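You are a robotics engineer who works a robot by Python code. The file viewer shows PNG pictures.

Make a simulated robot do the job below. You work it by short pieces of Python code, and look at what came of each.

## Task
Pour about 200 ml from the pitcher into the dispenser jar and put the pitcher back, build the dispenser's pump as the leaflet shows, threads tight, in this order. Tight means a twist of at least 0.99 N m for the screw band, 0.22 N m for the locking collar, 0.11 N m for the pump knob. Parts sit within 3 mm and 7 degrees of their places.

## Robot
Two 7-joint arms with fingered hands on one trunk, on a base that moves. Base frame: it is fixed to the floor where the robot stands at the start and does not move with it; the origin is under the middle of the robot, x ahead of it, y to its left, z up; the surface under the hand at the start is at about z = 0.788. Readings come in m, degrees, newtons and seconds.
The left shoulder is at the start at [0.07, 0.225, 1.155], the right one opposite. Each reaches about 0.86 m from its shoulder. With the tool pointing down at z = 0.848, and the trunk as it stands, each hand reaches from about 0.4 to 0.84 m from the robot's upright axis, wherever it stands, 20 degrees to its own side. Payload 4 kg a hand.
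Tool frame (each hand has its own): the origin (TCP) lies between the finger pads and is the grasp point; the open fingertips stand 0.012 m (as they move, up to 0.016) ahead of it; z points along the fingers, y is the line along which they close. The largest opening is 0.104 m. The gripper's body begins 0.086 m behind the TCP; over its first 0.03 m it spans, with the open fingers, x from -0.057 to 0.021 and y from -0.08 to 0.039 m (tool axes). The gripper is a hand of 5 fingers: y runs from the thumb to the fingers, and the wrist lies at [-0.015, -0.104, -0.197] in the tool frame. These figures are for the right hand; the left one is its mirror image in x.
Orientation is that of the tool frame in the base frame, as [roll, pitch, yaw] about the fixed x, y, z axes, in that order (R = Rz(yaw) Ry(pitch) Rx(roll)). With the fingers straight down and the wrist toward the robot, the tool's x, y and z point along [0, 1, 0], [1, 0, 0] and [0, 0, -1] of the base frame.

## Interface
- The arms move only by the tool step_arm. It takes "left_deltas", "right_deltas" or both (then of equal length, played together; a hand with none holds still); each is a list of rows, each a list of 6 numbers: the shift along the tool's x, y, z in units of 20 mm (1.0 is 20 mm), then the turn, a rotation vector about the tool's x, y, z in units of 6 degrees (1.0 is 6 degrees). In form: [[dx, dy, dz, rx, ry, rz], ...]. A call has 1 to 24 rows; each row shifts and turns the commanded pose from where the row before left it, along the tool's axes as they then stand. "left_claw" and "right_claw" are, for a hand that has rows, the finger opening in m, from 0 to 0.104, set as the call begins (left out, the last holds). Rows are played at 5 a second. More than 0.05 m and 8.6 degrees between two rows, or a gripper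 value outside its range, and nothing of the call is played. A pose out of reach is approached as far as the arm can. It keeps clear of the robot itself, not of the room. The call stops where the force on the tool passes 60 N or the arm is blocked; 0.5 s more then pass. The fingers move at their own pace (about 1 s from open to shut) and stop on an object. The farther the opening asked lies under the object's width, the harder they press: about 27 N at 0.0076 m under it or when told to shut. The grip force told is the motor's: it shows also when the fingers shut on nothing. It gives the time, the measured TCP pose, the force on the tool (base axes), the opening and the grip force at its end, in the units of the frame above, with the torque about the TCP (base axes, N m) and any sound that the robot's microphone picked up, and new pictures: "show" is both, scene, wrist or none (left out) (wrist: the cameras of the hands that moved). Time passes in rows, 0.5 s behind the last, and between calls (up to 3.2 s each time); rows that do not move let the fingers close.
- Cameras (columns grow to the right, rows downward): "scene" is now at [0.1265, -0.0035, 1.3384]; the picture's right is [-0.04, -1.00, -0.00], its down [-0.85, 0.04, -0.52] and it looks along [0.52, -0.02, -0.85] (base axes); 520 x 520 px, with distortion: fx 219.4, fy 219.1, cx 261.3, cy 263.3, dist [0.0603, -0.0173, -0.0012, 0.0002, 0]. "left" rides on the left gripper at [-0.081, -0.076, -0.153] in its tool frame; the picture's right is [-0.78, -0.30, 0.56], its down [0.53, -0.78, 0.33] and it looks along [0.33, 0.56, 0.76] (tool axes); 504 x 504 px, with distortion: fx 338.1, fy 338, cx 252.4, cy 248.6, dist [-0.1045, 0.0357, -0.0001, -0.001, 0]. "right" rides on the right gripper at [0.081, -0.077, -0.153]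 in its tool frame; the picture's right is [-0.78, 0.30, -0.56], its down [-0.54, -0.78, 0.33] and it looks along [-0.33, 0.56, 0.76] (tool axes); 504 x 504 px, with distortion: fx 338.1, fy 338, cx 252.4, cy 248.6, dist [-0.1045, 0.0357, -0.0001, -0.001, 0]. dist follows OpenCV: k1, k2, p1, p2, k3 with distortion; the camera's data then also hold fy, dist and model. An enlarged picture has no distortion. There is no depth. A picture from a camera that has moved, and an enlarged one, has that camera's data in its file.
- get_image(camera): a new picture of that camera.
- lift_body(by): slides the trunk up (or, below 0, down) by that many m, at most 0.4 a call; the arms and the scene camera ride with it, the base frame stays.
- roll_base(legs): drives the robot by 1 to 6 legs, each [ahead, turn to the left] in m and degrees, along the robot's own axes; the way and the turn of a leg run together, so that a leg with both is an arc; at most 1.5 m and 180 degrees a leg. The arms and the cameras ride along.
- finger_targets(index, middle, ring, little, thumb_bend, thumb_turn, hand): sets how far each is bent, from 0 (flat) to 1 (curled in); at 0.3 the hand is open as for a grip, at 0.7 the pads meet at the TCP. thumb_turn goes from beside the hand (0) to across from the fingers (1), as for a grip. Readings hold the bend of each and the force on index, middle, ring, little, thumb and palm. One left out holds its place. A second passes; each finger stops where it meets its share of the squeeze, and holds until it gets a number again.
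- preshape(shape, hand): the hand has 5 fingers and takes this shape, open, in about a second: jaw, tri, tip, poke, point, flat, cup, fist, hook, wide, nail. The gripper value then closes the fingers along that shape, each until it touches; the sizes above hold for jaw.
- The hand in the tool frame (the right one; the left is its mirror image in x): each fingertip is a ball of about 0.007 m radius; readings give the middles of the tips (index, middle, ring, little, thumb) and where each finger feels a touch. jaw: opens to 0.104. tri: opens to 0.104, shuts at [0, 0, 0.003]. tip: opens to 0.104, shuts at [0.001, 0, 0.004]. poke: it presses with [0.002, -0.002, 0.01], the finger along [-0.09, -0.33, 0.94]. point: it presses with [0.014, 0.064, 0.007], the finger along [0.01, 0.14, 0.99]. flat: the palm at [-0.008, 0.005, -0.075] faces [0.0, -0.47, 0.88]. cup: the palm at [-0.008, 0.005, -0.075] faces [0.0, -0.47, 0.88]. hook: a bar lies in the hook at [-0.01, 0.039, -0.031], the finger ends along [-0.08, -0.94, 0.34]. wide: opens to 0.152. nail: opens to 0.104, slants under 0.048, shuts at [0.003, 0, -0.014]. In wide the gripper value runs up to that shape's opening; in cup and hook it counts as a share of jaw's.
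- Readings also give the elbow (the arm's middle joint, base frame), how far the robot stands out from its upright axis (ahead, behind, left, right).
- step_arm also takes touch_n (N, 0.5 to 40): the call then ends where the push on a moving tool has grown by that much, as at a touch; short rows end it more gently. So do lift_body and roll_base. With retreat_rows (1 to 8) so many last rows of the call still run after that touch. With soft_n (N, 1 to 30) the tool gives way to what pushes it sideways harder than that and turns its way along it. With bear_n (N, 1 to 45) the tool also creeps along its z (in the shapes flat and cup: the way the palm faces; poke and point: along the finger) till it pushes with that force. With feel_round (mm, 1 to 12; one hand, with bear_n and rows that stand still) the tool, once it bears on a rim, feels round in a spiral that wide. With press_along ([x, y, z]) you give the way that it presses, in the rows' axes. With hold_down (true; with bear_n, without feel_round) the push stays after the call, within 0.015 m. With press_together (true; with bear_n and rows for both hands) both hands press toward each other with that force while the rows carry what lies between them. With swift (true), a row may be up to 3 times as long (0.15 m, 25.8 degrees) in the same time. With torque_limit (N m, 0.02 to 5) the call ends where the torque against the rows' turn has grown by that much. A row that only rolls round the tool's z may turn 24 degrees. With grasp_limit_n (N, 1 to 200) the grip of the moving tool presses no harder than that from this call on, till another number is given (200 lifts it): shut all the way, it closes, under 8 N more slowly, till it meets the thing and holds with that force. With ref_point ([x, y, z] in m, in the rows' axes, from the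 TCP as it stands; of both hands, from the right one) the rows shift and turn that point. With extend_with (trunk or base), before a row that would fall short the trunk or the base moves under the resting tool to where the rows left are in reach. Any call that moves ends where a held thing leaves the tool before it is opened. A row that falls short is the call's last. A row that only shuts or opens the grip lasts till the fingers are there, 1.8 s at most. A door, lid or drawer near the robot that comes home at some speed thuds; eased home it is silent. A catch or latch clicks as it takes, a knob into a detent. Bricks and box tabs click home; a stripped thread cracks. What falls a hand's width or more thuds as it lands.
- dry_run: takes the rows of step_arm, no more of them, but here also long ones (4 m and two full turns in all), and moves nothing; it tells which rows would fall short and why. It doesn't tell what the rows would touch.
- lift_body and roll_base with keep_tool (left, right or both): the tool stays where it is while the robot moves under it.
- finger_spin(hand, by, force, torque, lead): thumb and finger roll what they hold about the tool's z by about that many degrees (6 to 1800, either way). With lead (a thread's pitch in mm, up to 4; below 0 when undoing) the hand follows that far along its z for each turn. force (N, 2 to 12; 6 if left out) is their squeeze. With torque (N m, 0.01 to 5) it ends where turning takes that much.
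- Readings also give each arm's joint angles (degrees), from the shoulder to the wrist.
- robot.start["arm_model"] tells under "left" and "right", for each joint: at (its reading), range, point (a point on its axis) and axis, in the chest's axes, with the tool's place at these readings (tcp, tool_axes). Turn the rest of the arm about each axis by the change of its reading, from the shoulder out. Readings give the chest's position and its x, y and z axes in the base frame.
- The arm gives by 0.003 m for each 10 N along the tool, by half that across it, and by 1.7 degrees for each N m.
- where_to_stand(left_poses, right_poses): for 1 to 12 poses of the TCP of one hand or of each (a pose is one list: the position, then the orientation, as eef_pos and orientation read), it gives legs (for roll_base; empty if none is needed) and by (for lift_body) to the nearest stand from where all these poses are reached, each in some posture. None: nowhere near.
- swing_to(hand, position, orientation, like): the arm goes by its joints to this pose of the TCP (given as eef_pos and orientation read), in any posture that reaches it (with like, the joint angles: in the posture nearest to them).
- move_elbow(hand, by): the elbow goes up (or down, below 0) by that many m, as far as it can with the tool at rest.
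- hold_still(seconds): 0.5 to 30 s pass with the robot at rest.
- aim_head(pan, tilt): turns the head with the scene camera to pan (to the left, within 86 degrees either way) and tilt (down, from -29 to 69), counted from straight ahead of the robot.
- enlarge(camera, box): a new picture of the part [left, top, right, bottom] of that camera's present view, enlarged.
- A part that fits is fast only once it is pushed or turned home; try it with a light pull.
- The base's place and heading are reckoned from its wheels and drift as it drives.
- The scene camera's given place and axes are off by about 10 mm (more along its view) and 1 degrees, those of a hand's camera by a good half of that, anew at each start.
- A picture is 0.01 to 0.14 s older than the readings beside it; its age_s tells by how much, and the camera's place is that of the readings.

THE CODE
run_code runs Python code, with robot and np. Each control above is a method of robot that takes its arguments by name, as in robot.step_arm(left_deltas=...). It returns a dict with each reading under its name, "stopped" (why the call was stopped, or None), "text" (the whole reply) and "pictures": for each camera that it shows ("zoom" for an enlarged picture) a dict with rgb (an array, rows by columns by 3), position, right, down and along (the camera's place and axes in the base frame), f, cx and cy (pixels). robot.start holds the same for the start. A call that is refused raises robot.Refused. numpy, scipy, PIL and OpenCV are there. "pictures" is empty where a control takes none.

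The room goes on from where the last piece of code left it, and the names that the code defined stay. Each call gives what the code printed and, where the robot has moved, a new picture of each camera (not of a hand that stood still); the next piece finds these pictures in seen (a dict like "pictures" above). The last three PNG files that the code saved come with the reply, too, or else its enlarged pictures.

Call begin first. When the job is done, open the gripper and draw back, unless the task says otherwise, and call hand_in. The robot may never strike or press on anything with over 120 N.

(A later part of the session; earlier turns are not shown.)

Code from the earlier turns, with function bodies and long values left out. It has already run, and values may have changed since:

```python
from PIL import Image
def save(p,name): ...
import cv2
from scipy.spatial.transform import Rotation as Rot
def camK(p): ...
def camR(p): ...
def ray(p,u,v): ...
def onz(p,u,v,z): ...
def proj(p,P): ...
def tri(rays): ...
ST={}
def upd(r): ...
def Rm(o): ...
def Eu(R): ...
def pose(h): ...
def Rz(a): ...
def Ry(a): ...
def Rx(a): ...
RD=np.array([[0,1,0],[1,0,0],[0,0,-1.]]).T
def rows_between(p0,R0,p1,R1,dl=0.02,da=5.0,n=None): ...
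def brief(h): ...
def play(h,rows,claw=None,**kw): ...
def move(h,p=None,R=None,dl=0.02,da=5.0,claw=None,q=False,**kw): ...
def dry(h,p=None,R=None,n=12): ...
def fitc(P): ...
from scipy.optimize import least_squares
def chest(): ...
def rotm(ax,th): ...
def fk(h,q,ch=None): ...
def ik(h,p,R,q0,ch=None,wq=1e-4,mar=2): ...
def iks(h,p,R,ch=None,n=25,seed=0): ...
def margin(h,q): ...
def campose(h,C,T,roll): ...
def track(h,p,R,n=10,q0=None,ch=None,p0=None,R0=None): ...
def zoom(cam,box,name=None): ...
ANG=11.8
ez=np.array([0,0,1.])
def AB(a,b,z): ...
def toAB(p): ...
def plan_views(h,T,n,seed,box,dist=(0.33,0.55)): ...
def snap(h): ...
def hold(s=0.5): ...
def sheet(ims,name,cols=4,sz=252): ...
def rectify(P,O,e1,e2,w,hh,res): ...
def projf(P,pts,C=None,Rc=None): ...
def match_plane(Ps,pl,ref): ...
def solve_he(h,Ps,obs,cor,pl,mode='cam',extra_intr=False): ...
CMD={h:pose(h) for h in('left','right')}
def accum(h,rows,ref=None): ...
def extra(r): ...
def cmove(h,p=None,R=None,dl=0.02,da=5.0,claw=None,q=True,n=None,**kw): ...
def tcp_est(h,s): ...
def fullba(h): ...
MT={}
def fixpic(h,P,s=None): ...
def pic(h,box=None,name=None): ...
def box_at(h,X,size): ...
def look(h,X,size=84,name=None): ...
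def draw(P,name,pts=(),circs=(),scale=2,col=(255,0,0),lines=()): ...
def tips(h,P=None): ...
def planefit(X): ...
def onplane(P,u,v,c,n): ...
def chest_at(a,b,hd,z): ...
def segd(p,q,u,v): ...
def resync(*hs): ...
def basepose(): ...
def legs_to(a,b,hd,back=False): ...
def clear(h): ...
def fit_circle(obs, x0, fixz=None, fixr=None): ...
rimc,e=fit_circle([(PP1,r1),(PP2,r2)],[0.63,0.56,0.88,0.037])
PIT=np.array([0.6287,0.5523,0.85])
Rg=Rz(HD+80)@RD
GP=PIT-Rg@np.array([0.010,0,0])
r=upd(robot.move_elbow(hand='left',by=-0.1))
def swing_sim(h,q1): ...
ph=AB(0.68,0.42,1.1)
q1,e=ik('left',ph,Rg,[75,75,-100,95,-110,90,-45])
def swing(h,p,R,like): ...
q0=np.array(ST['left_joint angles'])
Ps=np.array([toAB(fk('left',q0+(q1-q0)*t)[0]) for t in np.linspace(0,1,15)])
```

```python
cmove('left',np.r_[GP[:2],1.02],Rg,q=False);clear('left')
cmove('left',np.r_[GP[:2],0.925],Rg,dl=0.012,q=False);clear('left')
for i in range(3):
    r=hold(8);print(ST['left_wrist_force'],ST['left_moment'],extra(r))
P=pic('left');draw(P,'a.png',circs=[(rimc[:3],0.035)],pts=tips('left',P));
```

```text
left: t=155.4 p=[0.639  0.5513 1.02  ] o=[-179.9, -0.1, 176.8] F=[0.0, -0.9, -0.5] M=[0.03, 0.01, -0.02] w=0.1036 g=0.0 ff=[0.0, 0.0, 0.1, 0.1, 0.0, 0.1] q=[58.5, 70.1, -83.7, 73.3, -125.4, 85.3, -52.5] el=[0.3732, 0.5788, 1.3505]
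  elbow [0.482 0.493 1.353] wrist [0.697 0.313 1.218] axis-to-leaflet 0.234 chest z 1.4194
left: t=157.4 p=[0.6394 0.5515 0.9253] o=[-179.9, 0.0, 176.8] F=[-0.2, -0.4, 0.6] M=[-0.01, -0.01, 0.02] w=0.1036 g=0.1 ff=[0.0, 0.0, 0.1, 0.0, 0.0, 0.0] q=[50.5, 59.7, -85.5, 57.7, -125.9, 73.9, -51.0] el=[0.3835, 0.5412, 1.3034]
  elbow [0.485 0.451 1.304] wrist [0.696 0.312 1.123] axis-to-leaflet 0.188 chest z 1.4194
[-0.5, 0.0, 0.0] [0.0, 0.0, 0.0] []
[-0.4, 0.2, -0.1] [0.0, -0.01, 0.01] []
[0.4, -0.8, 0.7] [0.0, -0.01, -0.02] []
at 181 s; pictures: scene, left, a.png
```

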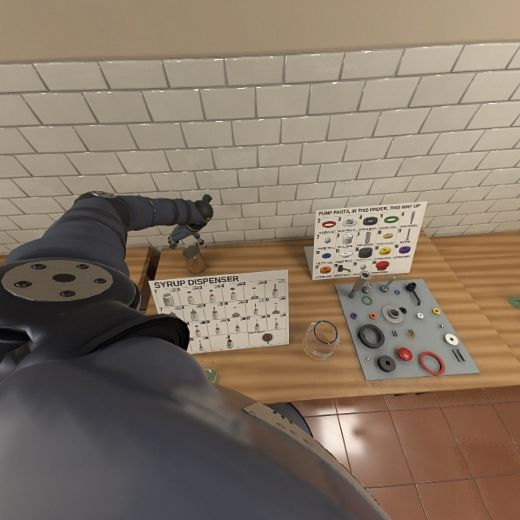

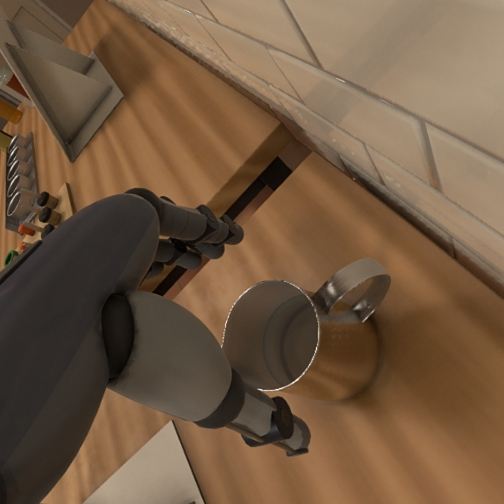

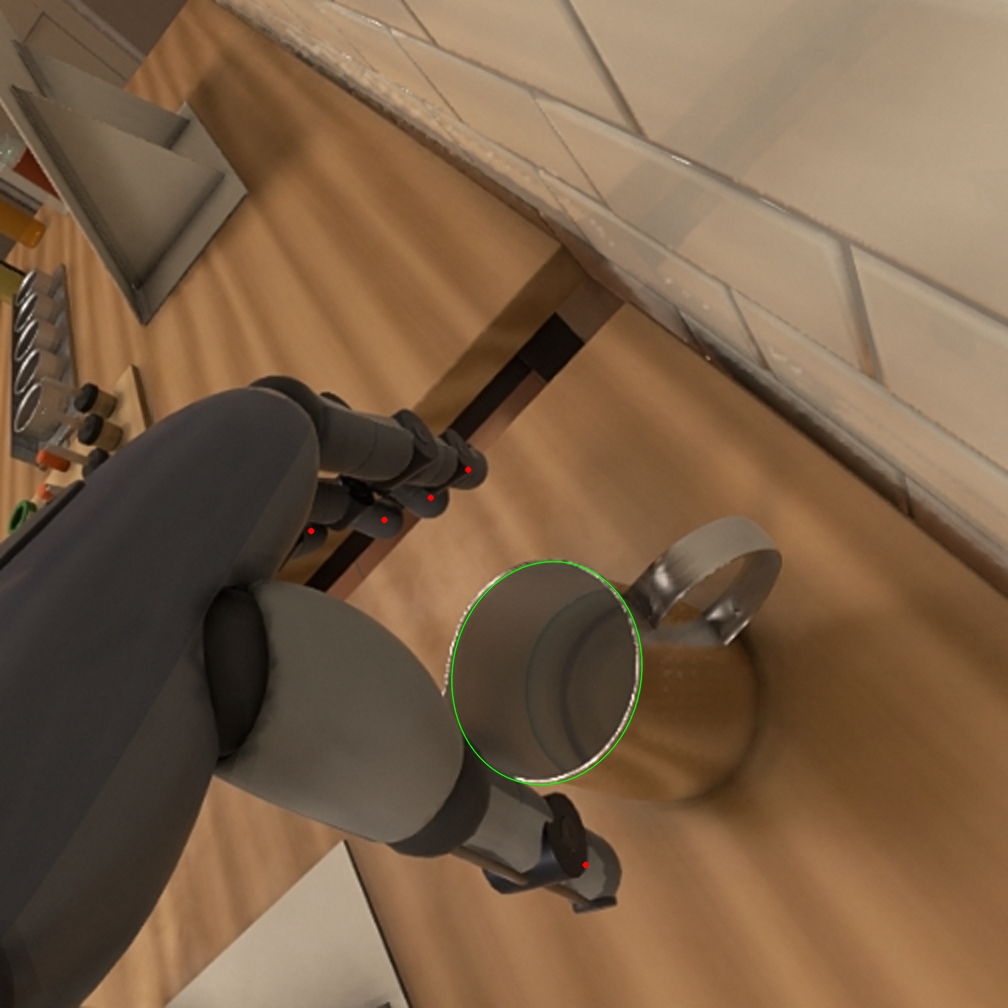

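```python
r=hold(10);print(r['text'])
cmove('left',np.r_[GP[:2],0.852],Rg,dl=0.008,q=False,touch_n=4);clear('left')
```

```text
clock: 191.4
left_eef_pos: [0.6393, 0.5515, 0.9258]
left_orientation: [-179.9, 0.0, 176.8]
left_wrist_force: [-0.1, 0.6, 0.7]
left_mean force: [-0.04, -0.06, 0.02]
left_moment: [-0.01, 0.02, 0.01]
left_gripper_width: 0.1036
left_grasp_force: 0.1
left_shape: jaw
left_bend: [0.3, 0.3, 0.3, 0.3, 0.3, 0.97]
left_finger forces: [0.1, 0.0, 0.1, 0.1, 0.0, 0.1]
left_fingertips: [[-0.0059, 0.0579, 0.0034], [0.011, 0.0587, 0.0045], [0.0283, 0.0595, 0.0004], [0.0432, 0.0575, -0.0189], [0.0, -0.0597, 0.0017]]
left_joint angles: [50.6, 59.8, -85.5, 57.8, -126.0, 74.0, -51.0]
left_elbow: [0.3825, 0.5446, 1.3045]
right_eef_pos: [0.1763, -0.2544, 1.2992]
right_orientation: [179.9, 0.3, 61.0]
right_wrist_force: [-0.3, -0.1, -0.4]
right_mean force: [-0.06, 0.03, 0.05]
right_moment: [0.0, 0.0, -0.01]
right_gripper_width: 0.1037
right_grasp_force: 0.1
right_shape: jaw
right_bend: [0.3, 0.3, 0.3, 0.3, 0.3, 0.97]
right_finger forces: [0.0, 0.0, 0.1, 0.0, 0.0, 0.0]
right_fingertips: [[0.0066, 0.0584, 0.0032], [-0.011, 0.0593, 0.0044], [-0.028, 0.0594, -0.0001], [-0.0424, 0.0571, -0.0189], [-0.0001, -0.059, 0.0022]]
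right_joint angles: [106.4, 84.0, -88.0, 138.4, -105.8, 79.7, -124.0]
right_elbow: [-0.2019, -0.3359, 1.4346]
trunk travel left (down, up): [-0.914, 0.026]
robot x, y, heading: [-0.0442, 0.2056, -28.5]
stands out: [0.518, 0.27, 0.699, 0.618]
chest position: [-0.0439, 0.205, 1.4194]
chest axes: [[0.8769, -0.4806, -0.0001], [0.4806, 0.8769, 0.0], [0.0001, 0.0, 1.0]]
head pan, tilt: [35.0, 55.0]
left: t=194.8 p=[0.639  0.552  0.8517] o=[-179.9, 0.0, 176.8] F=[0.6, 0.2, -0.8] M=[-0.01, 0.02, 0.02] w=0.1036 g=0.0 ff=[0.0, 0.1, 0.1, 0.1, 0.1, 0.0] q=[45.3, 47.4, -85.7, 36.8, -124.5, 63.9, -55.1] el=[0.3839, 0.4884, 1.2522]
  elbow [0.477 0.399 1.253] wrist [0.696 0.313 1.051] axis-to-leaflet 0.138 chest z 1.4194
at 195 s; pictures: scene, left
```

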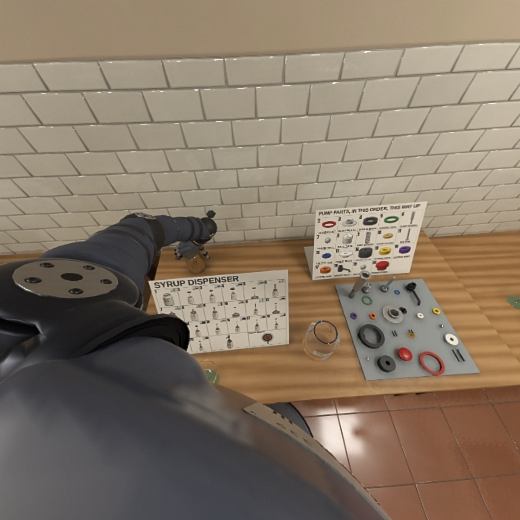

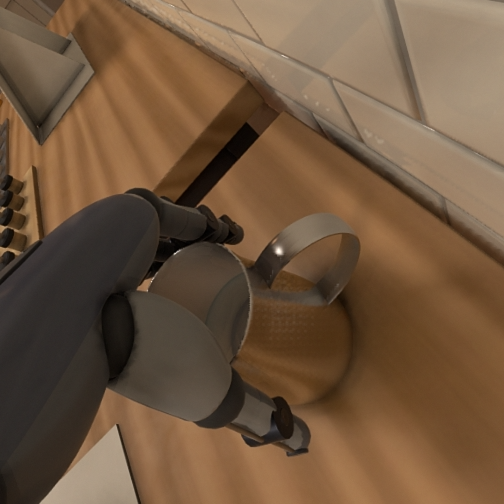

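```python
Z6=[0,0,0,0,0,0]
def grip(h,w,n=2,**kw):
    r=play(h,[Z6]*n,claw=w,**kw);fing(h);return r
def fing(h):
    print(f"  {h} w={ST[h+'_gripper_width']} g={ST[h+'_grasp_force']} ff={ST[h+'_finger forces']} bend={ST[h+'_bend']} F={ST[h+'_wrist_force']} M={ST[h+'_moment']}\n   tips={ST[h+'_fingertips']}",{k:v for k,v in ST.items() if k.startswith(h) and 'touch' in k})
def upd(r):
    for k in [k for k in ST if 'touch' in k or 'mean' in k]: ST.pop(k)
    ST.update({k:v for k,v in r.items() if k not in('pictures',)})
    return r
grip('left',0.088)
r=grip('left',0.0,n=6,grasp_limit_n=25)
print(r['text'])
```

```text
left w=0.0885 g=0.1 ff=[0.1, 0.0, 0.0, 0.0, 0.0, 0.0] bend=[0.36, 0.36, 0.36, 0.36, 0.37, 0.98] F=[0.0, -0.2, -0.1] M=[0.03, 0.0, 0.03]
   tips=[[-0.0057, 0.0505, 0.0041], [0.0104, 0.0516, 0.004], [0.0265, 0.052, 0.0], [0.0424, 0.0514, -0.0155], [-0.0001, -0.0528, 0.0028]] {}
  left w=0.0622 g=25.3 ff=[11.6, 7.4, 3.8, 0.1, 21.9, 0.0] bend=[0.45, 0.41, 0.44, 0.48, 0.49, 0.99] F=[0.3, 0.1, 0.8] M=[-0.04, -0.01, -0.04]
   tips=[[-0.0077, 0.0395, 0.0036], [0.0104, 0.0443, 0.0034], [0.0272, 0.0406, 0.0], [0.0422, 0.0371, -0.0111], [-0.0014, -0.0389, 0.0033]] {'left_touch': [[-0.0048, 0.036, 0.0034], [0.0106, 0.0396, 0.004], [0.0257, 0.0358, 0.0004], None, [0.0008, -0.0341, 0.0034]]}
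clock: 198.7
left_eef_pos: [0.6393, 0.551, 0.8524]
left_orientation: [-179.8, 0.1, 176.7]
left_wrist_force: [0.3, 0.1, 0.8]
left_mean force: [0.39, 0.52, 0.14]
left_moment: [-0.04, -0.01, -0.04]
left_gripper_width: 0.0622
left_grasp_force: 25.3
left_shape: jaw
left_bend: [0.45, 0.41, 0.44, 0.48, 0.49, 0.99]
left_finger forces: [11.6, 7.4, 3.8, 0.1, 21.9, 0.0]
left_fingertips: [[-0.0077, 0.0395, 0.0036], [0.0104, 0.0443, 0.0034], [0.0272, 0.0406, 0.0], [0.0422, 0.0371, -0.0111], [-0.0014, -0.0389, 0.0033]]
left_touch: [[-0.0048, 0.036, 0.0034], [0.0106, 0.0396, 0.004], [0.0257, 0.0358, 0.0004], -, [0.0008, -0.0341, 0.0034]]
left_joint angles: [45.3, 47.4, -85.6, 36.8, -124.4, 63.8, -55.2]
left_elbow: [0.3877, 0.4874, 1.252]
right_eef_pos: [0.1763, -0.2544, 1.2992]
right_orientation: [179.9, 0.3, 61.0]
right_wrist_force: [0.5, -0.5, 0.7]
right_mean force: [-0.12, 0.01, -0.05]
right_moment: [-0.01, 0.0, -0.04]
right_gripper_width: 0.1037
right_grasp_force: 0.0
right_shape: jaw
right_bend: [0.3, 0.3, 0.3, 0.3, 0.3, 0.97]
right_finger forces: [0.1, 0.0, 0.0, 0.1, 0.0, 0.0]
right_fingertips: [[0.0066, 0.0584, 0.0032], [-0.011, 0.0593, 0.0044], [-0.028, 0.0594, -0.0001], [-0.0424, 0.0571, -0.0189], [-0.0001, -0.059, 0.0022]]
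right_joint angles: [106.4, 84.0, -88.0, 138.4, -105.8, 79.7, -124.0]
right_elbow: [-0.2019, -0.3359, 1.4346]
left joints allow a turn about the tool's z of: [130.0, -10.0]
trunk travel left (down, up): [-0.914, 0.026]
robot x, y, heading: [-0.0442, 0.2056, -28.5]
stands out: [0.516, 0.27, 0.696, 0.618]
chest position: [-0.0438, 0.205, 1.4194]
chest axes: [[0.8769, -0.4807, -0.0002], [0.4807, 0.8769, -0.0001], [0.0002, 0.0, 1.0]]
head pan, tilt: [35.0, 55.0]
at 199 s; pictures: scene, left
```

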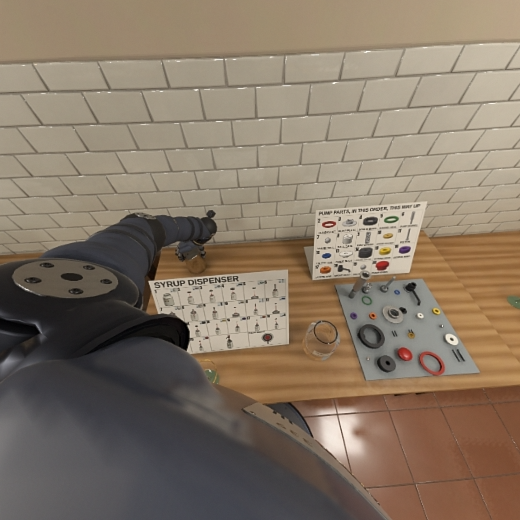

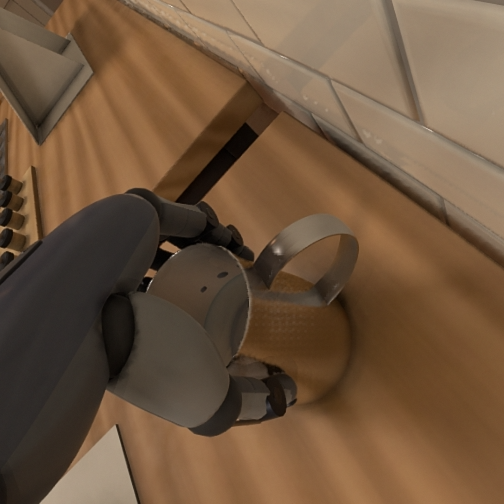

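```python
grip('left',0.095,n=4)
GP=PIT-Rg@np.array([0.005,0.002,0]);GP[2]=0.851
cmove('left',GP,Rg,dl=0.003)
r=grip('left',0.0,n=6,grasp_limit_n=27)
hold();PG0=pic('left')
cmove('left',GP+[0,0,0.02],Rg,dl=0.003,q=False)
hold(15);print(ST['left_mean force']);fing('left')
PG1=pic('left')
def blend(A,B,name):
    a=np.asarray(A['rgb']).astype(np.uint8);b=np.asarray(B['rgb']).astype(np.uint8)
    ga=cv2.cvtColor(a,cv2.COLOR_RGB2GRAY);gb=cv2.cvtColor(b,cv2.COLOR_RGB2GRAY)
    Image.fromarray(cv2.resize(np.dstack([ga,gb,gb]),None,fx=2,fy=2)).save(name)
blend(PG0,PG1,'a.png')
```

```text
left w=0.0951 g=0.1 ff=[1.5, 0.0, 0.1, 0.0, 0.0, 0.1] bend=[0.34, 0.33, 0.34, 0.34, 0.35, 0.98] F=[-0.3, 2.5, 0.3] M=[-0.01, 0.03, 0.01]
   tips=[[-0.006, 0.0523, 0.0046], [0.0112, 0.055, 0.0038], [0.0286, 0.0549, 0.0002], [0.044, 0.054, -0.0166], [0.0003, -0.0565, 0.0031]] {'left_touch': [[-0.0047, 0.0323, -0.0381], None, None, None, None]}
  left w=0.0755 g=27.0 ff=[21.4, 7.1, 0.0, 0.0, 28.0, 0.1] bend=[0.36, 0.43, 0.43, 0.42, 0.46, 0.99] F=[0.3, 0.7, 2.9] M=[-0.22, 0.07, -0.03]
   tips=[[-0.0057, 0.0468, 0.0064], [0.0116, 0.0424, 0.0045], [0.0279, 0.0431, -0.0004], [0.043, 0.046, -0.0144], [0.0003, -0.0422, 0.0024]] {'left_touch': [[-0.0058, 0.0309, -0.0379], [0.0118, 0.0381, 0.0043], None, None, [-0.0003, -0.0381, 0.0045]]}
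left: t=207.1 p=[0.6353 0.5505 0.8712] o=[-179.9, 0.0, 176.8] F=[0.7, -0.5, -5.8] M=[0.03, -0.04, 0.02] w=0.0752 g=27.1 ff=[17.9, 7.1, 0.0, 0.1, 25.6, 0.1] q=[46.4, 52.3, -86.1, 46.2, -125.5, 67.5, -51.8] el=[0.385, 0.5127, 1.2686]
[-0.03, -0.04, -5.39]
  left w=0.0709 g=26.5 ff=[16.4, 9.0, 0.1, 0.0, 26.4, 0.1] bend=[0.36, 0.42, 0.43, 0.42, 0.47, 0.99] F=[0.0, 0.2, -5.8] M=[-0.02, -0.03, -0.04]
   tips=[[-0.0058, 0.0478, 0.0066], [0.0109, 0.0433, 0.0053], [0.0266, 0.043, -0.0001], [0.043, 0.046, -0.0144], [-0.0001, -0.0406, 0.0044]] {'left_touch': [[-0.0056, 0.0321, -0.038], [0.011, 0.0395, 0.0048], None, None, [-0.001, -0.036, 0.0033]]}
at 222 s; pictures: scene, left, a.png
```

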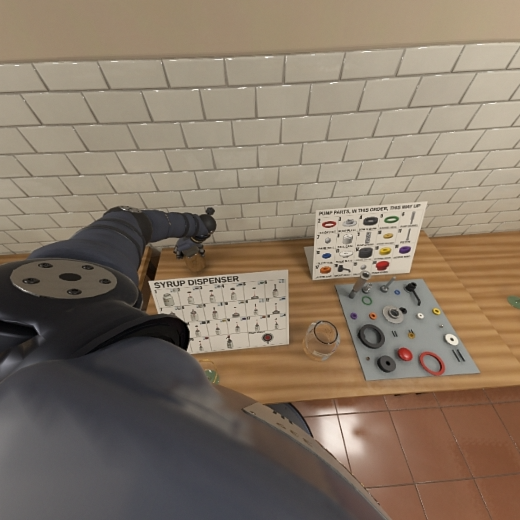

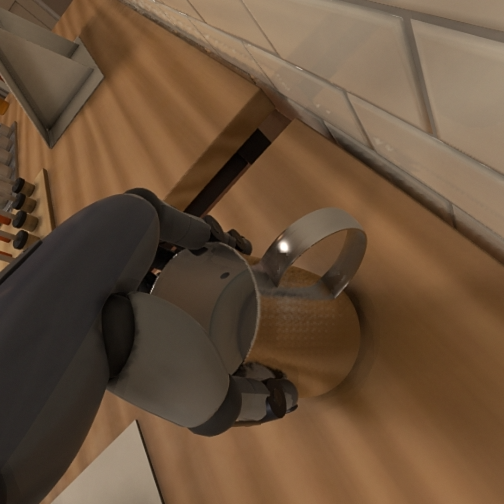

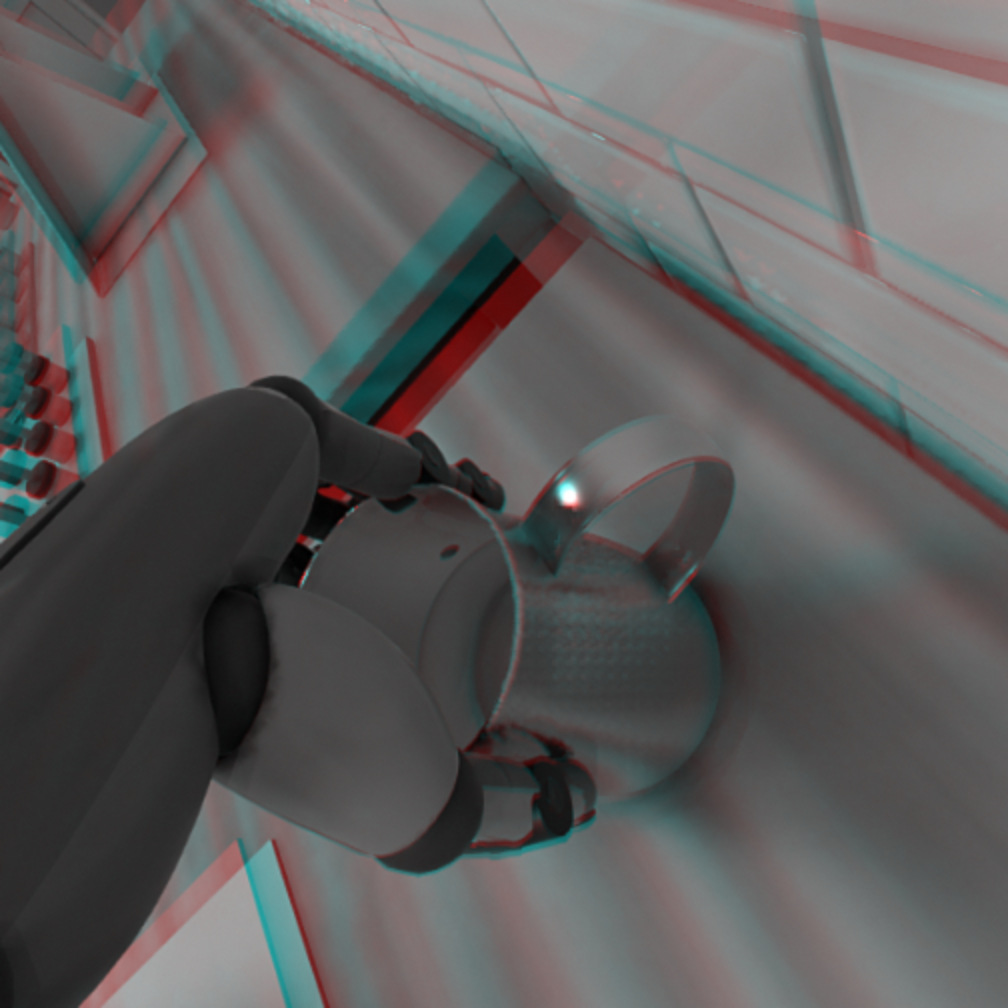

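```python
cmove('left',GP+[0,0,0.0005],Rg,dl=0.002,q=False)
r=upd(robot.finger_targets(hand='left',ring=0.7));print(extra(r));fing('left')
```

```text
left: t=224.6 p=[0.6332 0.5501 0.8533] o=[-179.8, -0.1, 176.8] F=[2.0, 0.3, 1.5] M=[-0.15, 0.04, 0.0] w=0.0709 g=26.9 ff=[18.3, 9.1, 0.0, 0.1, 26.5, 0.0] q=[45.1, 48.8, -85.9, 39.9, -124.8, 64.8, -53.5] el=[0.3839, 0.4966, 1.2564]
[]
  left w=0.0749 g=26.5 ff=[15.2, 8.4, 3.5, 0.1, 25.9, 0.0] bend=[0.35, 0.42, 0.48, 0.42, 0.47, 0.99] F=[1.5, 0.9, 1.2] M=[-0.13, 0.06, -0.04]
   tips=[[-0.0053, 0.0492, 0.0056], [0.0119, 0.0433, 0.0051], [0.0352, 0.0324, 0.0054], [0.0457, 0.0441, -0.0136], [-0.0006, -0.0413, 0.0045]] {'left_touch': [[-0.0063, 0.0317, -0.0382], [0.0117, 0.039, 0.0049], [0.0314, 0.0294, 0.0057], None, [-0.001, -0.0361, 0.0033]]}
at 226 s; pictures: scene, left
```

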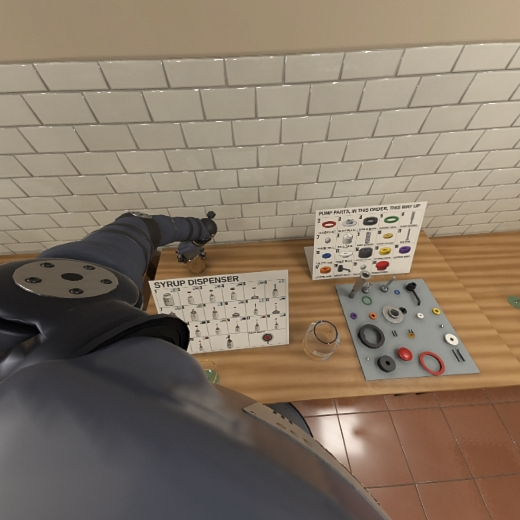

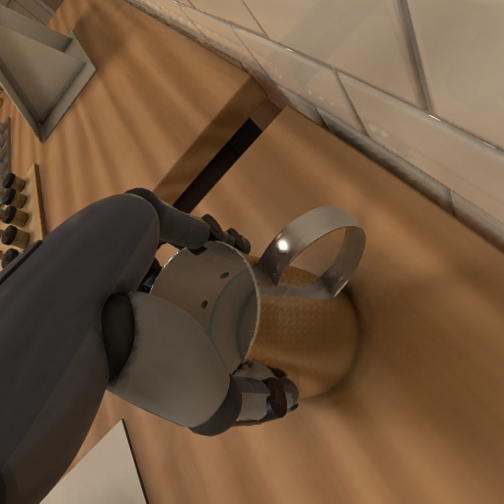

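```python
def smove(h,p=None,R=None,v=0.008,w=2.0,**kw):
    # eased move: v = peak m/row, w = peak deg/row
    p0,R0=CMD[h];p=p0 if p is None else np.array(p,float);R=R0 if R is None else R
    rv=Rot.from_matrix(R0.T@R).as_rotvec();L=np.linalg.norm(p-p0);A=np.degrees(np.linalg.norm(rv))
    N=max(L/v,A/w)*np.pi/2;k=max(1,int(np.ceil(N/24)));n=max(3,int(np.ceil(N/k)))
    for j in range(k):
        rows=[];pp,RR=CMD[h]
        for i in range(1,n+1):
            t=(j+0.5-0.5*np.cos(np.pi*i/n))/k
            pn=p0+(p-p0)*t;Rn=R0@Rot.from_rotvec(rv*t).as_matrix()
            rows+=rows_between(pp,RR,pn,Rn,n=1);pp,RR=pn,Rn
        r=play(h,rows,**kw)
        if r['stopped'] or any('reach' in e for e in extra(r)): CMD[h]=pose(h);return False
        CMD[h]=(pp,RR)
    return True
smove('left',GP+[0,0,0.03],v=0.004)
smove('left',GP+[-0.03,0,0.14],v=0.01);brief('left');fing('left');clear('left')
JAR=AB(0.318,-0.04,0.92)
LIPt=np.array([0.006+0.0433,-0.0076,-0.038])
def pourpose(lip,sdeg,tilt,Rrel=None):
    s=Rz(ANG+sdeg)@np.array([1.,0,0]);ax=np.cross(ez,s)
    R=Rot.from_rotvec(ax*np.radians(tilt)).as_matrix()@Rz(ANG+sdeg-180+80)@RD
    return lip-R@LIPt,R
for sd in(110,130,150):
    print('sd',sd)
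    p,R=pourpose(JAR+[0,0,0.08],sd,0);q,e=track('left',p,R,8);print(0,q.round(),round(e,4))
    for t in(30,50,70,90):
        p1,R1=pourpose(JAR+[0,0,0.03],sd,t);q,e=track('left',p1,R1,4,q,None,p,R);p,R=p1,R1
        pts=fk('left',q)[2];print(t,q.round(),round(e,4),toAB(pts[3]).round(2),toAB(pts[5]).round(2))
```

```text
left: t=232.0 p=[0.6046 0.5507 0.9908] o=[-179.9, 0.0, 176.8] F=[-0.3, 0.4, -5.8] M=[-0.05, 0.0, -0.02] w=0.0742 g=24.8 ff=[12.4, 8.6, 3.3, 0.1, 24.8, 0.0] q=[53.1, 72.2, -83.9, 79.7, -126.4, 83.3, -45.8] el=[0.3586, 0.5894, 1.3495]
  left w=0.0742 g=24.8 ff=[12.4, 8.6, 3.3, 0.1, 24.8, 0.0] bend=[0.36, 0.42, 0.48, 0.42, 0.47, 0.99] F=[-0.3, 0.4, -5.8] M=[-0.05, 0.0, -0.02]
   tips=[[-0.0062, 0.0483, 0.0064], [0.0101, 0.0442, 0.0055], [0.0352, 0.0313, 0.0054], [0.0457, 0.0441, -0.0136], [-0.0006, -0.0413, 0.0045]] {'left_touch': [[-0.0061, 0.0315, -0.0382], [0.0115, 0.0392, 0.0054], [0.0312, 0.0287, 0.0041], None, [-0.0006, -0.0357, 0.004]]}
  elbow [0.474 0.506 1.347] wrist [0.663 0.318 1.188] axis-to-leaflet 0.195 chest z 1.4179
sd 110
0 [  57.    3. -100.   85. -147.  106.  -41.] 0.0
30 [  62.    3. -122.   92. -162.   96.   -5.] 0.0 [0.42 0.15 1.25] [ 0.2  -0.01  1.1 ]
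50 [  69.   -8. -143.   94. -162.  100.   27.] 0.0 [0.39 0.1  1.29] [0.18 0.03 1.07]
70 [  66.  -12. -145.   91. -162.  112.   41.] 0.0326 [0.36 0.09 1.27] [0.16 0.03 1.05]
90 [  66.  -14. -145.   87. -162.  113.   53.] 0.0778 [0.36 0.08 1.27] [0.16 0.02 1.04]
sd 130
0 [  58.    1.  -97.   78. -138.  110.  -28.] 0.0
30 [  56.    0. -113.   83. -156.  106.   -0.] 0.0 [0.39 0.15 1.23] [ 0.2  -0.06  1.1 ]
50 [  59.   -4. -127.   84. -161.  111.   21.] 0.0 [0.38 0.13 1.24] [ 0.17 -0.02  1.07]
70 [  63.  -15. -145.   80. -152.  113.   47.] 0.016 [0.35 0.08 1.26] [ 0.16 -0.    1.03]
90 [  54.  -16. -145.   64. -162.  113.   54.] 0.0666 [0.32 0.1  1.22] [ 0.16 -0.02  0.98]
sd 150
0 [  58.    0.  -95.   71. -128.  112.  -14.] 0.0
30 [  61.   -6. -117.   73. -136.  108.   15.] 0.0 [0.38 0.11 1.25] [ 0.21 -0.1   1.1 ]
50 [  62.  -12. -129.   73. -137.  113.   34.] 0.0 [0.35 0.09 1.26] [ 0.17 -0.07  1.07]
70 [  64.  -21. -145.   70. -129.  113.   53.] 0.0194 [0.32 0.06 1.27] [ 0.15 -0.06  1.04]
90 [  41.  -21. -143.   35. -162.  113.   52.] 0.0698 [0.26 0.12 1.18] [ 0.17 -0.05  0.93]
at 232 s; pictures: scene, left
```

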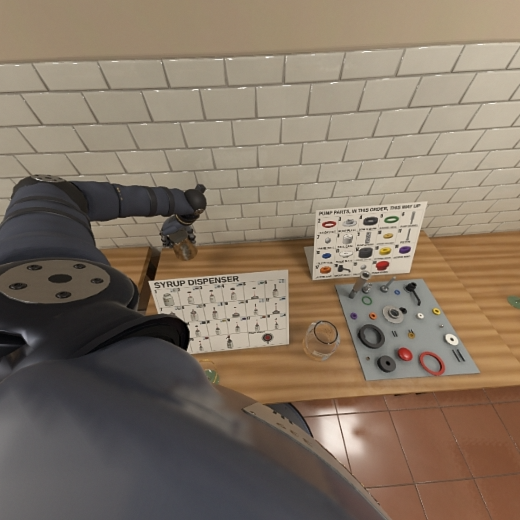

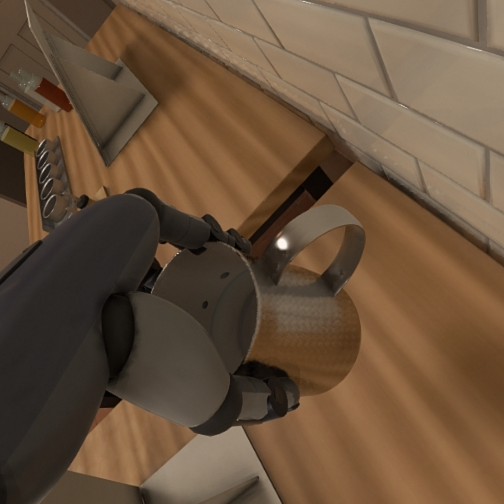

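```python
bp,bh=basepose()
for back,cz,sd in[(0.25,1.30,110),(0.25,1.30,95),(0.3,1.25,110),(0.2,1.3,100),(0.25,1.2,110)]:
    a=bp[0]-back*np.cos(np.radians(bh));b=bp[1]-back*np.sin(np.radians(bh));ch=chest_at(a,b,bh,cz)
    print(back,cz,sd,round(a,2),round(b,2))
    p,R=pourpose(JAR+[0,0,0.08],sd,0);q,e=ik('left',p,R,[70,40,-70,80,-110,80,-80],ch);print(0,q.round(),round(e,4))
    for t in(30,50,70,90):
        p1,R1=pourpose(JAR+[0,0,0.03],sd,t);q,e=track('left',p1,R1,4,q,ch,p,R);p,R=p1,R1
        pts=fk('left',q,ch)[2];print(t,q.round(),round(e,4),toAB(pts[3]).round(2),toAB(pts[5]).round(2))
```

```text
0.25 1.3 110 -0.19 0.37
0 [  76.  -21.  -90.   15. -136.   78.  -85.] 0.0036
30 [  71.   -0.  -99.   56. -154.   72.  -43.] 0.0 [0.23 0.28 1.19] [ 0.2  -0.01  1.1 ]
50 [  79.    2. -119.   68. -162.   69.   -8.] 0.0 [0.25 0.29 1.23] [0.18 0.03 1.07]
70 [  87.   -7. -145.   70. -162.   74.   31.] 0.0054 [0.22 0.25 1.26] [0.17 0.06 1.03]
90 [  83.  -11. -145.   67. -162.   87.   43.] 0.0408 [0.2  0.24 1.24] [0.14 0.05 1.01]
0.25 1.3 95 -0.19 0.37
0 [  77.  -10.  -95.   38. -133.   77.  -87.] 0.0
30 [  70.    6.  -96.   65. -158.   63.  -52.] 0.0 [0.25 0.31 1.18] [0.21 0.02 1.1 ]
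50 [  91.   -0. -140.   74. -162.   53.    8.] 0.0 [0.25 0.27 1.29] [0.21 0.06 1.07]
70 [  92.   -6. -145.   76. -162.   65.   28.] 0.0405 [0.23 0.25 1.3 ] [0.18 0.06 1.06]
90 [  89.   -9. -145.   76. -162.   81.   44.] 0.0766 [0.21 0.24 1.28] [0.14 0.06 1.04]
0.3 1.25 110 -0.23 0.4
0 [  81.  -21.  -90.   11. -133.   74.  -90.] 0.0267
30 [  76.   -5.  -95.   42. -149.   66.  -53.] 0.0129 [0.18 0.29 1.17] [ 0.2  -0.01  1.1 ]
50 [  78.    2. -107.   59. -162.   64.  -21.] 0.0 [0.21 0.32 1.18] [0.18 0.03 1.07]
70 [  90.   -6. -142.   65. -162.   66.   26.] 0.0 [0.19 0.29 1.23] [0.17 0.06 1.02]
90 [  87.  -10. -145.   62. -162.   79.   41.] 0.0318 [0.17 0.27 1.22] [0.15 0.05 1.  ]
0.2 1.3 100 -0.15 0.34
0 [  76.   -4.  -94.   55. -137.   88.  -75.] 0.0
30 [  71.    8. -100.   76. -158.   74.  -42.] 0.0 [0.3  0.29 1.19] [0.21 0.01 1.1 ]
50 [  89.    3. -134.   85. -162.   67.    6.] 0.0 [0.3  0.25 1.28] [0.2  0.05 1.07]
70 [  92.   -6. -145.   86. -162.   78.   32.] 0.0289 [0.26 0.22 1.3 ] [0.17 0.06 1.05]
90 [  88.  -10. -145.   84. -162.   93.   47.] 0.0625 [0.25 0.21 1.27] [0.14 0.06 1.02]
0.25 1.2 110 -0.19 0.37
0 [  86.  -16.  -90.   28. -130.   90.  -85.] 0.0
30 [  82.    3.  -97.   66. -145.   79.  -46.] 0.0 [0.26 0.29 1.15] [ 0.2  -0.01  1.1 ]
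50 [  85.    8. -107.   79. -159.   76.  -19.] 0.0 [0.28 0.31 1.17] [0.18 0.03 1.07]
70 [  98.    0. -136.   84. -162.   77.   23.] 0.0 [0.25 0.28 1.23] [0.17 0.06 1.02]
90 [  97.   -8. -145.   82. -162.   89.   45.] 0.0189 [0.22 0.24 1.23] [0.15 0.06 0.98]
at 232 s; pictures: none, as the robot has not moved
```

```python
def swivel(h,pts):
    s,e,w=pts[1],pts[3],pts[5];a=(w-s)/np.linalg.norm(w-s);d=-ez+a*a[2];d/=np.linalg.norm(d);o=np.cross(a,d)*(1 if h=='left' else -1)
    return np.degrees(np.arctan2((e-s)@o,(e-s)@d))
def ik_sw(h,p,R,phi,q0,ch=None):
    def f(q):
        pp,RR,pts=fk(h,q,ch)
        return np.r_[(pp-p),0.2*Rot.from_matrix(RR@R.T).as_rotvec(),0.001*((swivel(h,pts)-phi+180)%360-180)]
    s=least_squares(f,np.array(q0,float),method='lm',x_scale=50,max_nfev=400)
    return s.x,np.linalg.norm(s.fun[:6])
print(swivel('left',fk('left',ST['left_joint angles'])[2]),swivel('right',fk('right',ST['right_joint angles'])[2]))
for (a,b,hd,cz,sd) in [(-0.3,-0.1,0,1.2,90),(-0.3,-0.1,0,1.2,110),(-0.35,-0.2,0,1.2,110),(-0.35,-0.2,0,1.15,130),(-0.19,0.37,-40,1.15,80),(-0.19,0.37,-40,1.15,60),(-0.3,0.1,-15,1.2,85)]:
  for phi in(50,85):
    ch=chest_at(a,b,hd,cz);q=[70,40,-70,80,-110,80,-100];out=[]
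    for t in(0,30,50,70,90):
        p,R=pourpose(JAR+[0,0,0.08 if t==0 else 0.03],sd,t);q,e=ik_sw('left',p,R,phi,q,ch)
        out.append((q[3:].round().astype(int).tolist(),round(e,3)))
    print(a,b,hd,cz,sd,phi,out,toAB(fk('left',q,ch)[2][3]).round(2))
```

```text
107.16054609029032 83.72917952085116
-0.3 -0.1 0 1.2 90 50 [([89, -151, 88, -136], np.float64(0.0)), ([93, -137, 59, -129], np.float64(0.0)), ([93, -123, 42, -131], np.float64(0.0)), ([90, -95, 26, -148], np.float64(0.0)), ([84, -39, 21, -195], np.float64(0.0))] [-0.05  0.27  0.96]
-0.3 -0.1 0 1.2 90 85 [([89, -130, 72, -117], np.float64(0.0)), ([93, -129, 40, -106], np.float64(0.0)), ([93, -124, 19, -103], np.float64(0.0)), ([90, -173, -3, -46], np.float64(0.0)), ([84, -131, -24, -80], np.float64(0.0))] [-0.    0.32  1.06]
-0.3 -0.1 0 1.2 110 50 [([82, -159, 96, -119], np.float64(0.0)), ([94, -157, 68, -103], np.float64(0.0)), ([99, -158, 48, -93], np.float64(0.0)), ([99, -167, 26, -78], np.float64(0.0)), ([94, -234, 9, -3], np.float64(0.0))] [-0.07  0.28  0.95]
-0.3 -0.1 0 1.2 110 85 [([82, -133, 83, -100], np.float64(0.0)), ([94, -147, 55, -77], np.float64(0.0)), ([99, -164, 39, -55], np.float64(0.0)), ([99, -201, 28, -16], np.float64(0.0)), ([94, -246, 33, 34], np.float64(0.0))] [-0.    0.32  1.06]
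-0.35 -0.2 0 1.2 110 50 [([78, -155, 88, -130], np.float64(0.0)), ([87, -146, 60, -119], np.float64(0.0)), ([89, -138, 41, -115], np.float64(0.0)), ([88, -123, 20, -121], np.float64(0.0)), ([82, -206, -9, -28], np.float64(0.0))] [-0.12  0.19  0.97]
-0.35 -0.2 0 1.2 110 85 [([78, -131, 74, -112], np.float64(0.0)), ([87, -136, 44, -94], np.float64(0.0)), ([89, -145, 24, -78], np.float64(0.0)), ([88, -207, 9, -10], np.float64(0.0)), ([82, -280, 23, 70], np.float64(0.0))] [-0.07  0.24  1.06]
-0.35 -0.2 0 1.15 130 50 [([69, -160, 99, -116], np.float64(0.0)), ([88, -160, 76, -97], np.float64(0.0)), ([96, -164, 58, -83], np.float64(0.0)), ([99, -178, 39, -64], np.float64(0.0)), ([96, -214, 25, -22], np.float64(0.0))] [-0.11  0.19  0.92]
-0.35 -0.2 0 1.15 130 85 [([69, -130, 87, -100], np.float64(0.0)), ([88, -143, 63, -73], np.float64(0.0)), ([96, -160, 50, -52], np.float64(0.0)), ([99, -189, 41, -21], np.float64(0.0)), ([96, -224, 42, 16], np.float64(0.0))] [-0.06  0.24  1.03]
-0.19 0.37 -40 1.15 80 50 [([60, -161, 97, -115], np.float64(0.0)), ([82, -162, 75, -94], np.float64(0.0)), ([91, -168, 59, -80], np.float64(0.0)), ([95, -182, 42, -59], np.float64(0.0)), ([93, -218, 29, -19], np.float64(0.0))] [0.24 0.44 0.92]
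-0.19 0.37 -40 1.15 80 85 [([60, -130, 86, -100], np.float64(0.0)), ([82, -143, 64, -72], np.float64(0.0)), ([91, -160, 52, -50], np.float64(0.0)), ([95, -188, 44, -20], np.float64(0.0)), ([93, -221, 46, 14], np.float64(0.0))] [0.31 0.43 1.04]
-0.19 0.37 -40 1.15 60 50 [([71, -154, 91, -130], np.float64(0.0)), ([84, -146, 65, -115], np.float64(0.0)), ([88, -141, 46, -108], np.float64(0.0)), ([89, -137, 25, -103], np.float64(0.0)), ([86, -109, 3, -123], np.float64(0.0))] [0.25 0.45 0.93]
-0.19 0.37 -40 1.15 60 85 [([71, -127, 77, -114], np.float64(0.0)), ([84, -132, 49, -94], np.float64(0.0)), ([88, -141, 30, -77], np.float64(0.0)), ([89, -182, 15, -30], np.float64(0.0)), ([86, -256, 21, 50], np.float64(0.0))] [0.32 0.45 1.04]
-0.3 0.1 -15 1.2 85 50 [([78, -156, 89, -127], np.float64(0.0)), ([88, -149, 61, -114], np.float64(0.0)), ([91, -145, 42, -108], np.float64(0.0)), ([90, -138, 20, -106], np.float64(0.0)), ([85, -188, -4, -47], np.float64(0.0))] [0.04 0.37 0.96]
-0.3 0.1 -15 1.2 85 85 [([78, -131, 76, -109], np.float64(0.0)), ([88, -139, 47, -89], np.float64(0.0)), ([91, -152, 28, -70], np.float64(0.0)), ([90, -203, 14, -13], np.float64(0.0)), ([85, -267, 25, 56], np.float64(0.0))] [0.11 0.4  1.06]
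at 232 s; pictures: none, as the robot has not moved
```

```python
for (a,b,hd,cz,sd) in [(-0.15,0.34,-40,1.15,100),(-0.15,0.34,-40,1.15,85),(-0.15,0.34,-40,1.25,100),(-0.3,0.0,0,1.15,130),(-0.3,0.0,0,1.15,150),(-0.3,0.0,0,1.08,130),(-0.3,-0.1,0,1.15,80),(-0.3,-0.1,0,1.08,90)]:
  for phi in(35,60,85):
    ch=chest_at(a,b,hd,cz);q=[70,40,-70,80,50,-80,80];out=[]
    for t in(0,30,50,70,85):
        p,R=pourpose(JAR+[0,0,0.08 if t==0 else 0.03],sd,t);q,e=ik_sw('left',p,R,phi,q,ch)
        out.append(q[4:].round().astype(int).tolist()+([] if e<1e-3 else ['x']))
    print(a,b,hd,cz,sd,phi,out,q[:4].round(),toAB(fk('left',q,ch)[2][3]).round(2))
```

```text
-0.15 0.34 -40 1.15 100 35 [[-1, -112, 75], [-5, -95, 94], [-13, -82, 107], [-27, -67, 125], [-43, -57, 144]] [ 32.  12. -52. 103.] [0.22 0.39 0.88]
-0.15 0.34 -40 1.15 100 60 [[26, -109, 89], [14, -94, 112], [1, -84, 127], [-18, -74, 145], [-36, -70, 161]] [ 50.  21. -73. 103.] [0.3  0.39 0.95]
-0.15 0.34 -40 1.15 100 85 [[50, -101, 99], [32, -87, 128], [14, -81, 146], [-8, -79, 165], [-25, -80, 179]] [ 70.  22. -97. 103.] [0.34 0.36 1.04]
-0.15 0.34 -40 1.15 85 35 [[3, -109, 64], [4, -87, 83], [0, -71, 95], [-11, -52, 113], [-28, -38, 135]] [ 30.  16. -45. 105.] [0.23 0.42 0.88]
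-0.15 0.34 -40 1.15 85 60 [[27, -105, 79], [19, -84, 101], [8, -69, 117], [-11, -56, 138], [-32, -49, 160]] [ 47.  27. -68. 105.] [0.31 0.42 0.95]
-0.15 0.34 -40 1.15 85 85 [[49, -95, 91], [33, -75, 118], [15, -65, 138], [-10, -59, 161], [-30, -59, 181]] [ 68.  30. -94. 105.] [0.35 0.4  1.04]
-0.15 0.34 -40 1.25 100 35 [[-2, -103, 80], [-10, -83, 100], [-20, -70, 116], [-38, -56, 138], [-59, -50, 162]] [ 27.  12. -55.  90.] [0.2  0.41 0.96]
-0.15 0.34 -40 1.25 100 60 [[22, -101, 93], [7, -84, 117], [-9, -74, 134], [-30, -67, 156], [-48, -65, 175]] [ 43.  19. -78.  90.] [0.27 0.39 1.02]
-0.15 0.34 -40 1.25 100 85 [[45, -93, 103], [23, -79, 134], [4, -75, 153], [-19, -75, 174], [-36, -77, 189]] [  61.   19. -102.   90.] [0.32 0.36 1.09]
-0.3 0.0 0 1.15 130 35 [[1, -103, 70], [-1, -87, 89], [-8, -73, 103], [-21, -57, 121], [-38, -46, 143]] [ 35.   9. -52.  96.] [-0.03  0.26  0.89]
-0.3 0.0 0 1.15 130 60 [[25, -101, 81], [16, -85, 106], [4, -74, 122], [-15, -63, 142], [-34, -58, 162]] [ 52.  17. -73.  96.] [0.03 0.3  0.96]
-0.3 0.0 0 1.15 130 85 [[49, -94, 90], [33, -78, 121], [15, -70, 141], [-8, -67, 163], [-26, -67, 181]] [ 71.  19. -96.  96.] [0.07 0.31 1.04]
-0.3 0.0 0 1.15 150 35 [[-2, -104, 85], [-11, -96, 104], [-21, -87, 117], [-36, -76, 134], [-51, -70, 150]] [ 39.   1. -58.  89.] [-0.01  0.21  0.9 ]
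-0.3 0.0 0 1.15 150 60 [[24, -103, 92], [11, -96, 119], [-3, -91, 133], [-21, -85, 150], [-37, -82, 164]] [ 55.   7. -77.  89.] [0.04 0.25 0.96]
-0.3 0.0 0 1.15 150 85 [[49, -99, 98], [32, -91, 133], [15, -89, 150], [-5, -89, 167], [-20, -91, 180]] [ 72.   8. -98.  89.] [0.08 0.25 1.04]
-0.3 0.0 0 1.08 130 35 [[1, -108, 66], [2, -94, 86], [-3, -81, 99], [-14, -65, 115], [-28, -53, 132]] [ 41.   7. -49. 101.] [-0.    0.25  0.84]
-0.3 0.0 0 1.08 130 60 [[27, -105, 77], [21, -90, 102], [10, -79, 118], [-7, -68, 136], [-24, -62, 154]] [ 57.  17. -69. 101.] [0.04 0.3  0.91]
-0.3 0.0 0 1.08 130 85 [[51, -98, 86], [39, -82, 117], [23, -74, 136], [1, -69, 157], [-17, -69, 174]] [ 77.  20. -92. 101.] [0.08 0.32 1.01]
-0.3 -0.1 0 1.15 80 35 [[28, -95, 25], [49, -72, 32], [67, -59, 30], [88, -48, 22], [109, -42, 12]] [ 35.  22. -27.  83.] [-0.04  0.24  0.91]
-0.3 -0.1 0 1.15 80 60 [[45, -85, 40], [61, -57, 43], [80, -42, 37], [109, -30, 18], [141, -28, -5]] [ 47.  35. -52.  83.] [-0.02  0.3   0.97]
-0.3 -0.1 0 1.15 80 85 [[59, -70, 52], [71, -40, 53], [95, -23, 39], [155, -17, -12], [194, -24, -44]] [ 66.  41. -83.  83.] [0.01 0.33 1.04]
-0.3 -0.1 0 1.08 90 35 [[25, -105, 33], [42, -81, 46], [54, -64, 50], [68, -47, 49], [83, -34, 41]] [ 37.  24. -27.  96.] [-0.03  0.25  0.85]
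-0.3 -0.1 0 1.08 90 60 [[45, -94, 48], [55, -66, 59], [63, -47, 62], [76, -28, 59], [101, -15, 40]] [ 50.  38. -51.  96.] [-0.01  0.32  0.92]
-0.3 -0.1 0 1.08 90 85 [[62, -80, 58], [65, -50, 70], [69, -30, 75], [80, -9, 72], [53, 7, 103]] [ 73.  45. -83.  96.] [0.01 0.34 1.01]
at 232 s; pictures: none, as the robot has not moved
```

```python
ok=smove('left',AB(0.66,0.33,1.15),Rz(ANG+45)@RD,v=0.012,w=2.5);brief('left');clear('left')
if ok:
    ok=smove('left',AB(0.46,0.02,1.16),Rz(ANG-25)@RD,v=0.015,w=3);brief('left');clear('left');fing('left')
print(legs_to(-0.3,-0.1,0,back=True))
```

```text
left: t=237.9 p=[0.5797 0.4588 1.1494] o=[-179.7, -0.1, 147.1] F=[0.5, 0.4, -5.5] M=[-0.04, 0.02, 0.02] w=0.0736 g=24.3 ff=[11.5, 9.1, 3.4, 0.0, 24.6, 0.0] q=[64.5, 83.1, -75.4, 112.1, -130.0, 97.4, -64.6] el=[0.3305, 0.6278, 1.3983]
  elbow [0.453 0.546 1.397] wrist [0.578 0.266 1.347] axis-to-leaflet 0.195 chest z 1.4179
left: t=247.2 p=[0.4465 0.114  1.162 ] o=[179.8, 0.2, 76.9] F=[0.6, 0.0, -4.8] M=[-0.01, 0.01, 0.01] w=0.0733 g=24.9 ff=[11.4, 9.4, 3.5, 0.0, 24.6, 0.0] q=[73.3, 45.5, -83.7, 128.7, -139.9, 96.8, -85.3] el=[0.4405, 0.4507, 1.346]
  elbow [0.522 0.35  1.347] wrist [0.371 0.079 1.358] axis-to-leaflet 0.12 chest z 1.4157
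  left w=0.0733 g=24.9 ff=[11.4, 9.4, 3.5, 0.0, 24.6, 0.0] bend=[0.36, 0.41, 0.48, 0.42, 0.48, 0.99] F=[0.6, 0.0, -4.8] M=[-0.01, 0.01, 0.01]
   tips=[[-0.0062, 0.0483, 0.0064], [0.0101, 0.0442, 0.0055], [0.0352, 0.0313, 0.0054], [0.0457, 0.0441, -0.0136], [-0.0028, -0.0398, 0.0035]] {'left_touch': [[-0.0054, 0.0323, -0.0385], [0.0111, 0.0391, 0.0046], [0.032, 0.0286, 0.0043], None, [-0.002, -0.0347, 0.0041]]}
[[0, 86.38313222889212], [-0.4307561281391192, 0], [0, -46.08313222889214]]
at 247 s; pictures: scene, left
```

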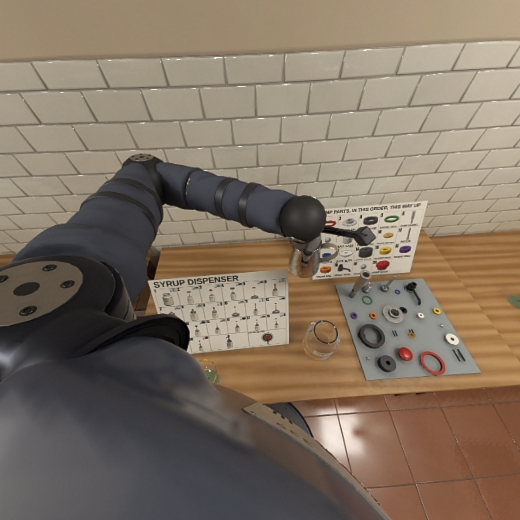

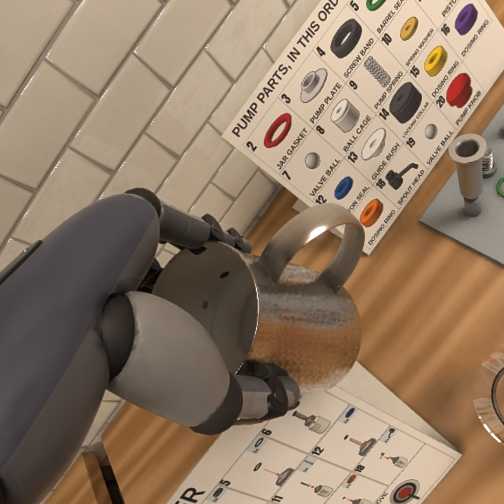

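```python
L=legs_to(-0.3,-0.1,0,back=True)
r=upd(robot.roll_base(legs=[[0,L[0][1]/2],[0,L[0][1]/2],L[1],L[2]]));print(extra(r),r['stopped'],basepose())
resync();brief('left');fing('left');brief('right')
hold(5);print(ST['left_mean force'])
r=upd(robot.aim_head(pan=0,tilt=45))
PG2=pic('left');blend(PG1,PG2,'a.png')
```

```text
[] None (array([-0.2921, -0.1158]), 0.6999999999999993)
left: t=256.1 p=[0.1646 0.0831 1.161 ] o=[-179.9, -0.2, 118.0] F=[-0.5, -0.9, -5.5] M=[-0.04, 0.02, -0.01] w=0.0727 g=23.6 ff=[11.0, 9.3, 3.6, 0.0, 23.8, 0.0] q=[73.5, 45.2, -83.7, 128.4, -139.4, 97.2, -85.5] el=[-0.0589, 0.3309, 1.35]
  left w=0.0727 g=23.6 ff=[11.0, 9.3, 3.6, 0.0, 23.8, 0.0] bend=[0.36, 0.41, 0.49, 0.42, 0.48, 0.99] F=[-0.5, -0.9, -5.5] M=[-0.04, 0.02, -0.01]
   tips=[[-0.0062, 0.0483, 0.0064], [0.0101, 0.0442, 0.0055], [0.0352, 0.0313, 0.0054], [0.0457, 0.0441, -0.0136], [-0.0026, -0.0387, 0.0045]] {'left_touch': [[-0.0057, 0.0316, -0.0372], [0.011, 0.0399, 0.005], [0.0322, 0.029, 0.0044], None, [-0.0023, -0.0351, 0.0039]]}
right: t=256.1 p=[ 0.2022 -0.3712  1.2993] o=[179.9, 0.4, 102.1] F=[0.3, 0.7, 0.7] M=[-0.01, 0.0, 0.0] w=0.1037 g=0.0 ff=[0.0, 0.0, 0.0, 0.0, 0.0, 0.0] q=[106.5, 83.9, -87.5, 138.3, -105.3, 80.1, -124.3] el=[-0.0267, -0.6839, 1.4334]
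[-0.01, -0.06, -5.31]
at 263 s; pictures: scene, right, left, a.png
```

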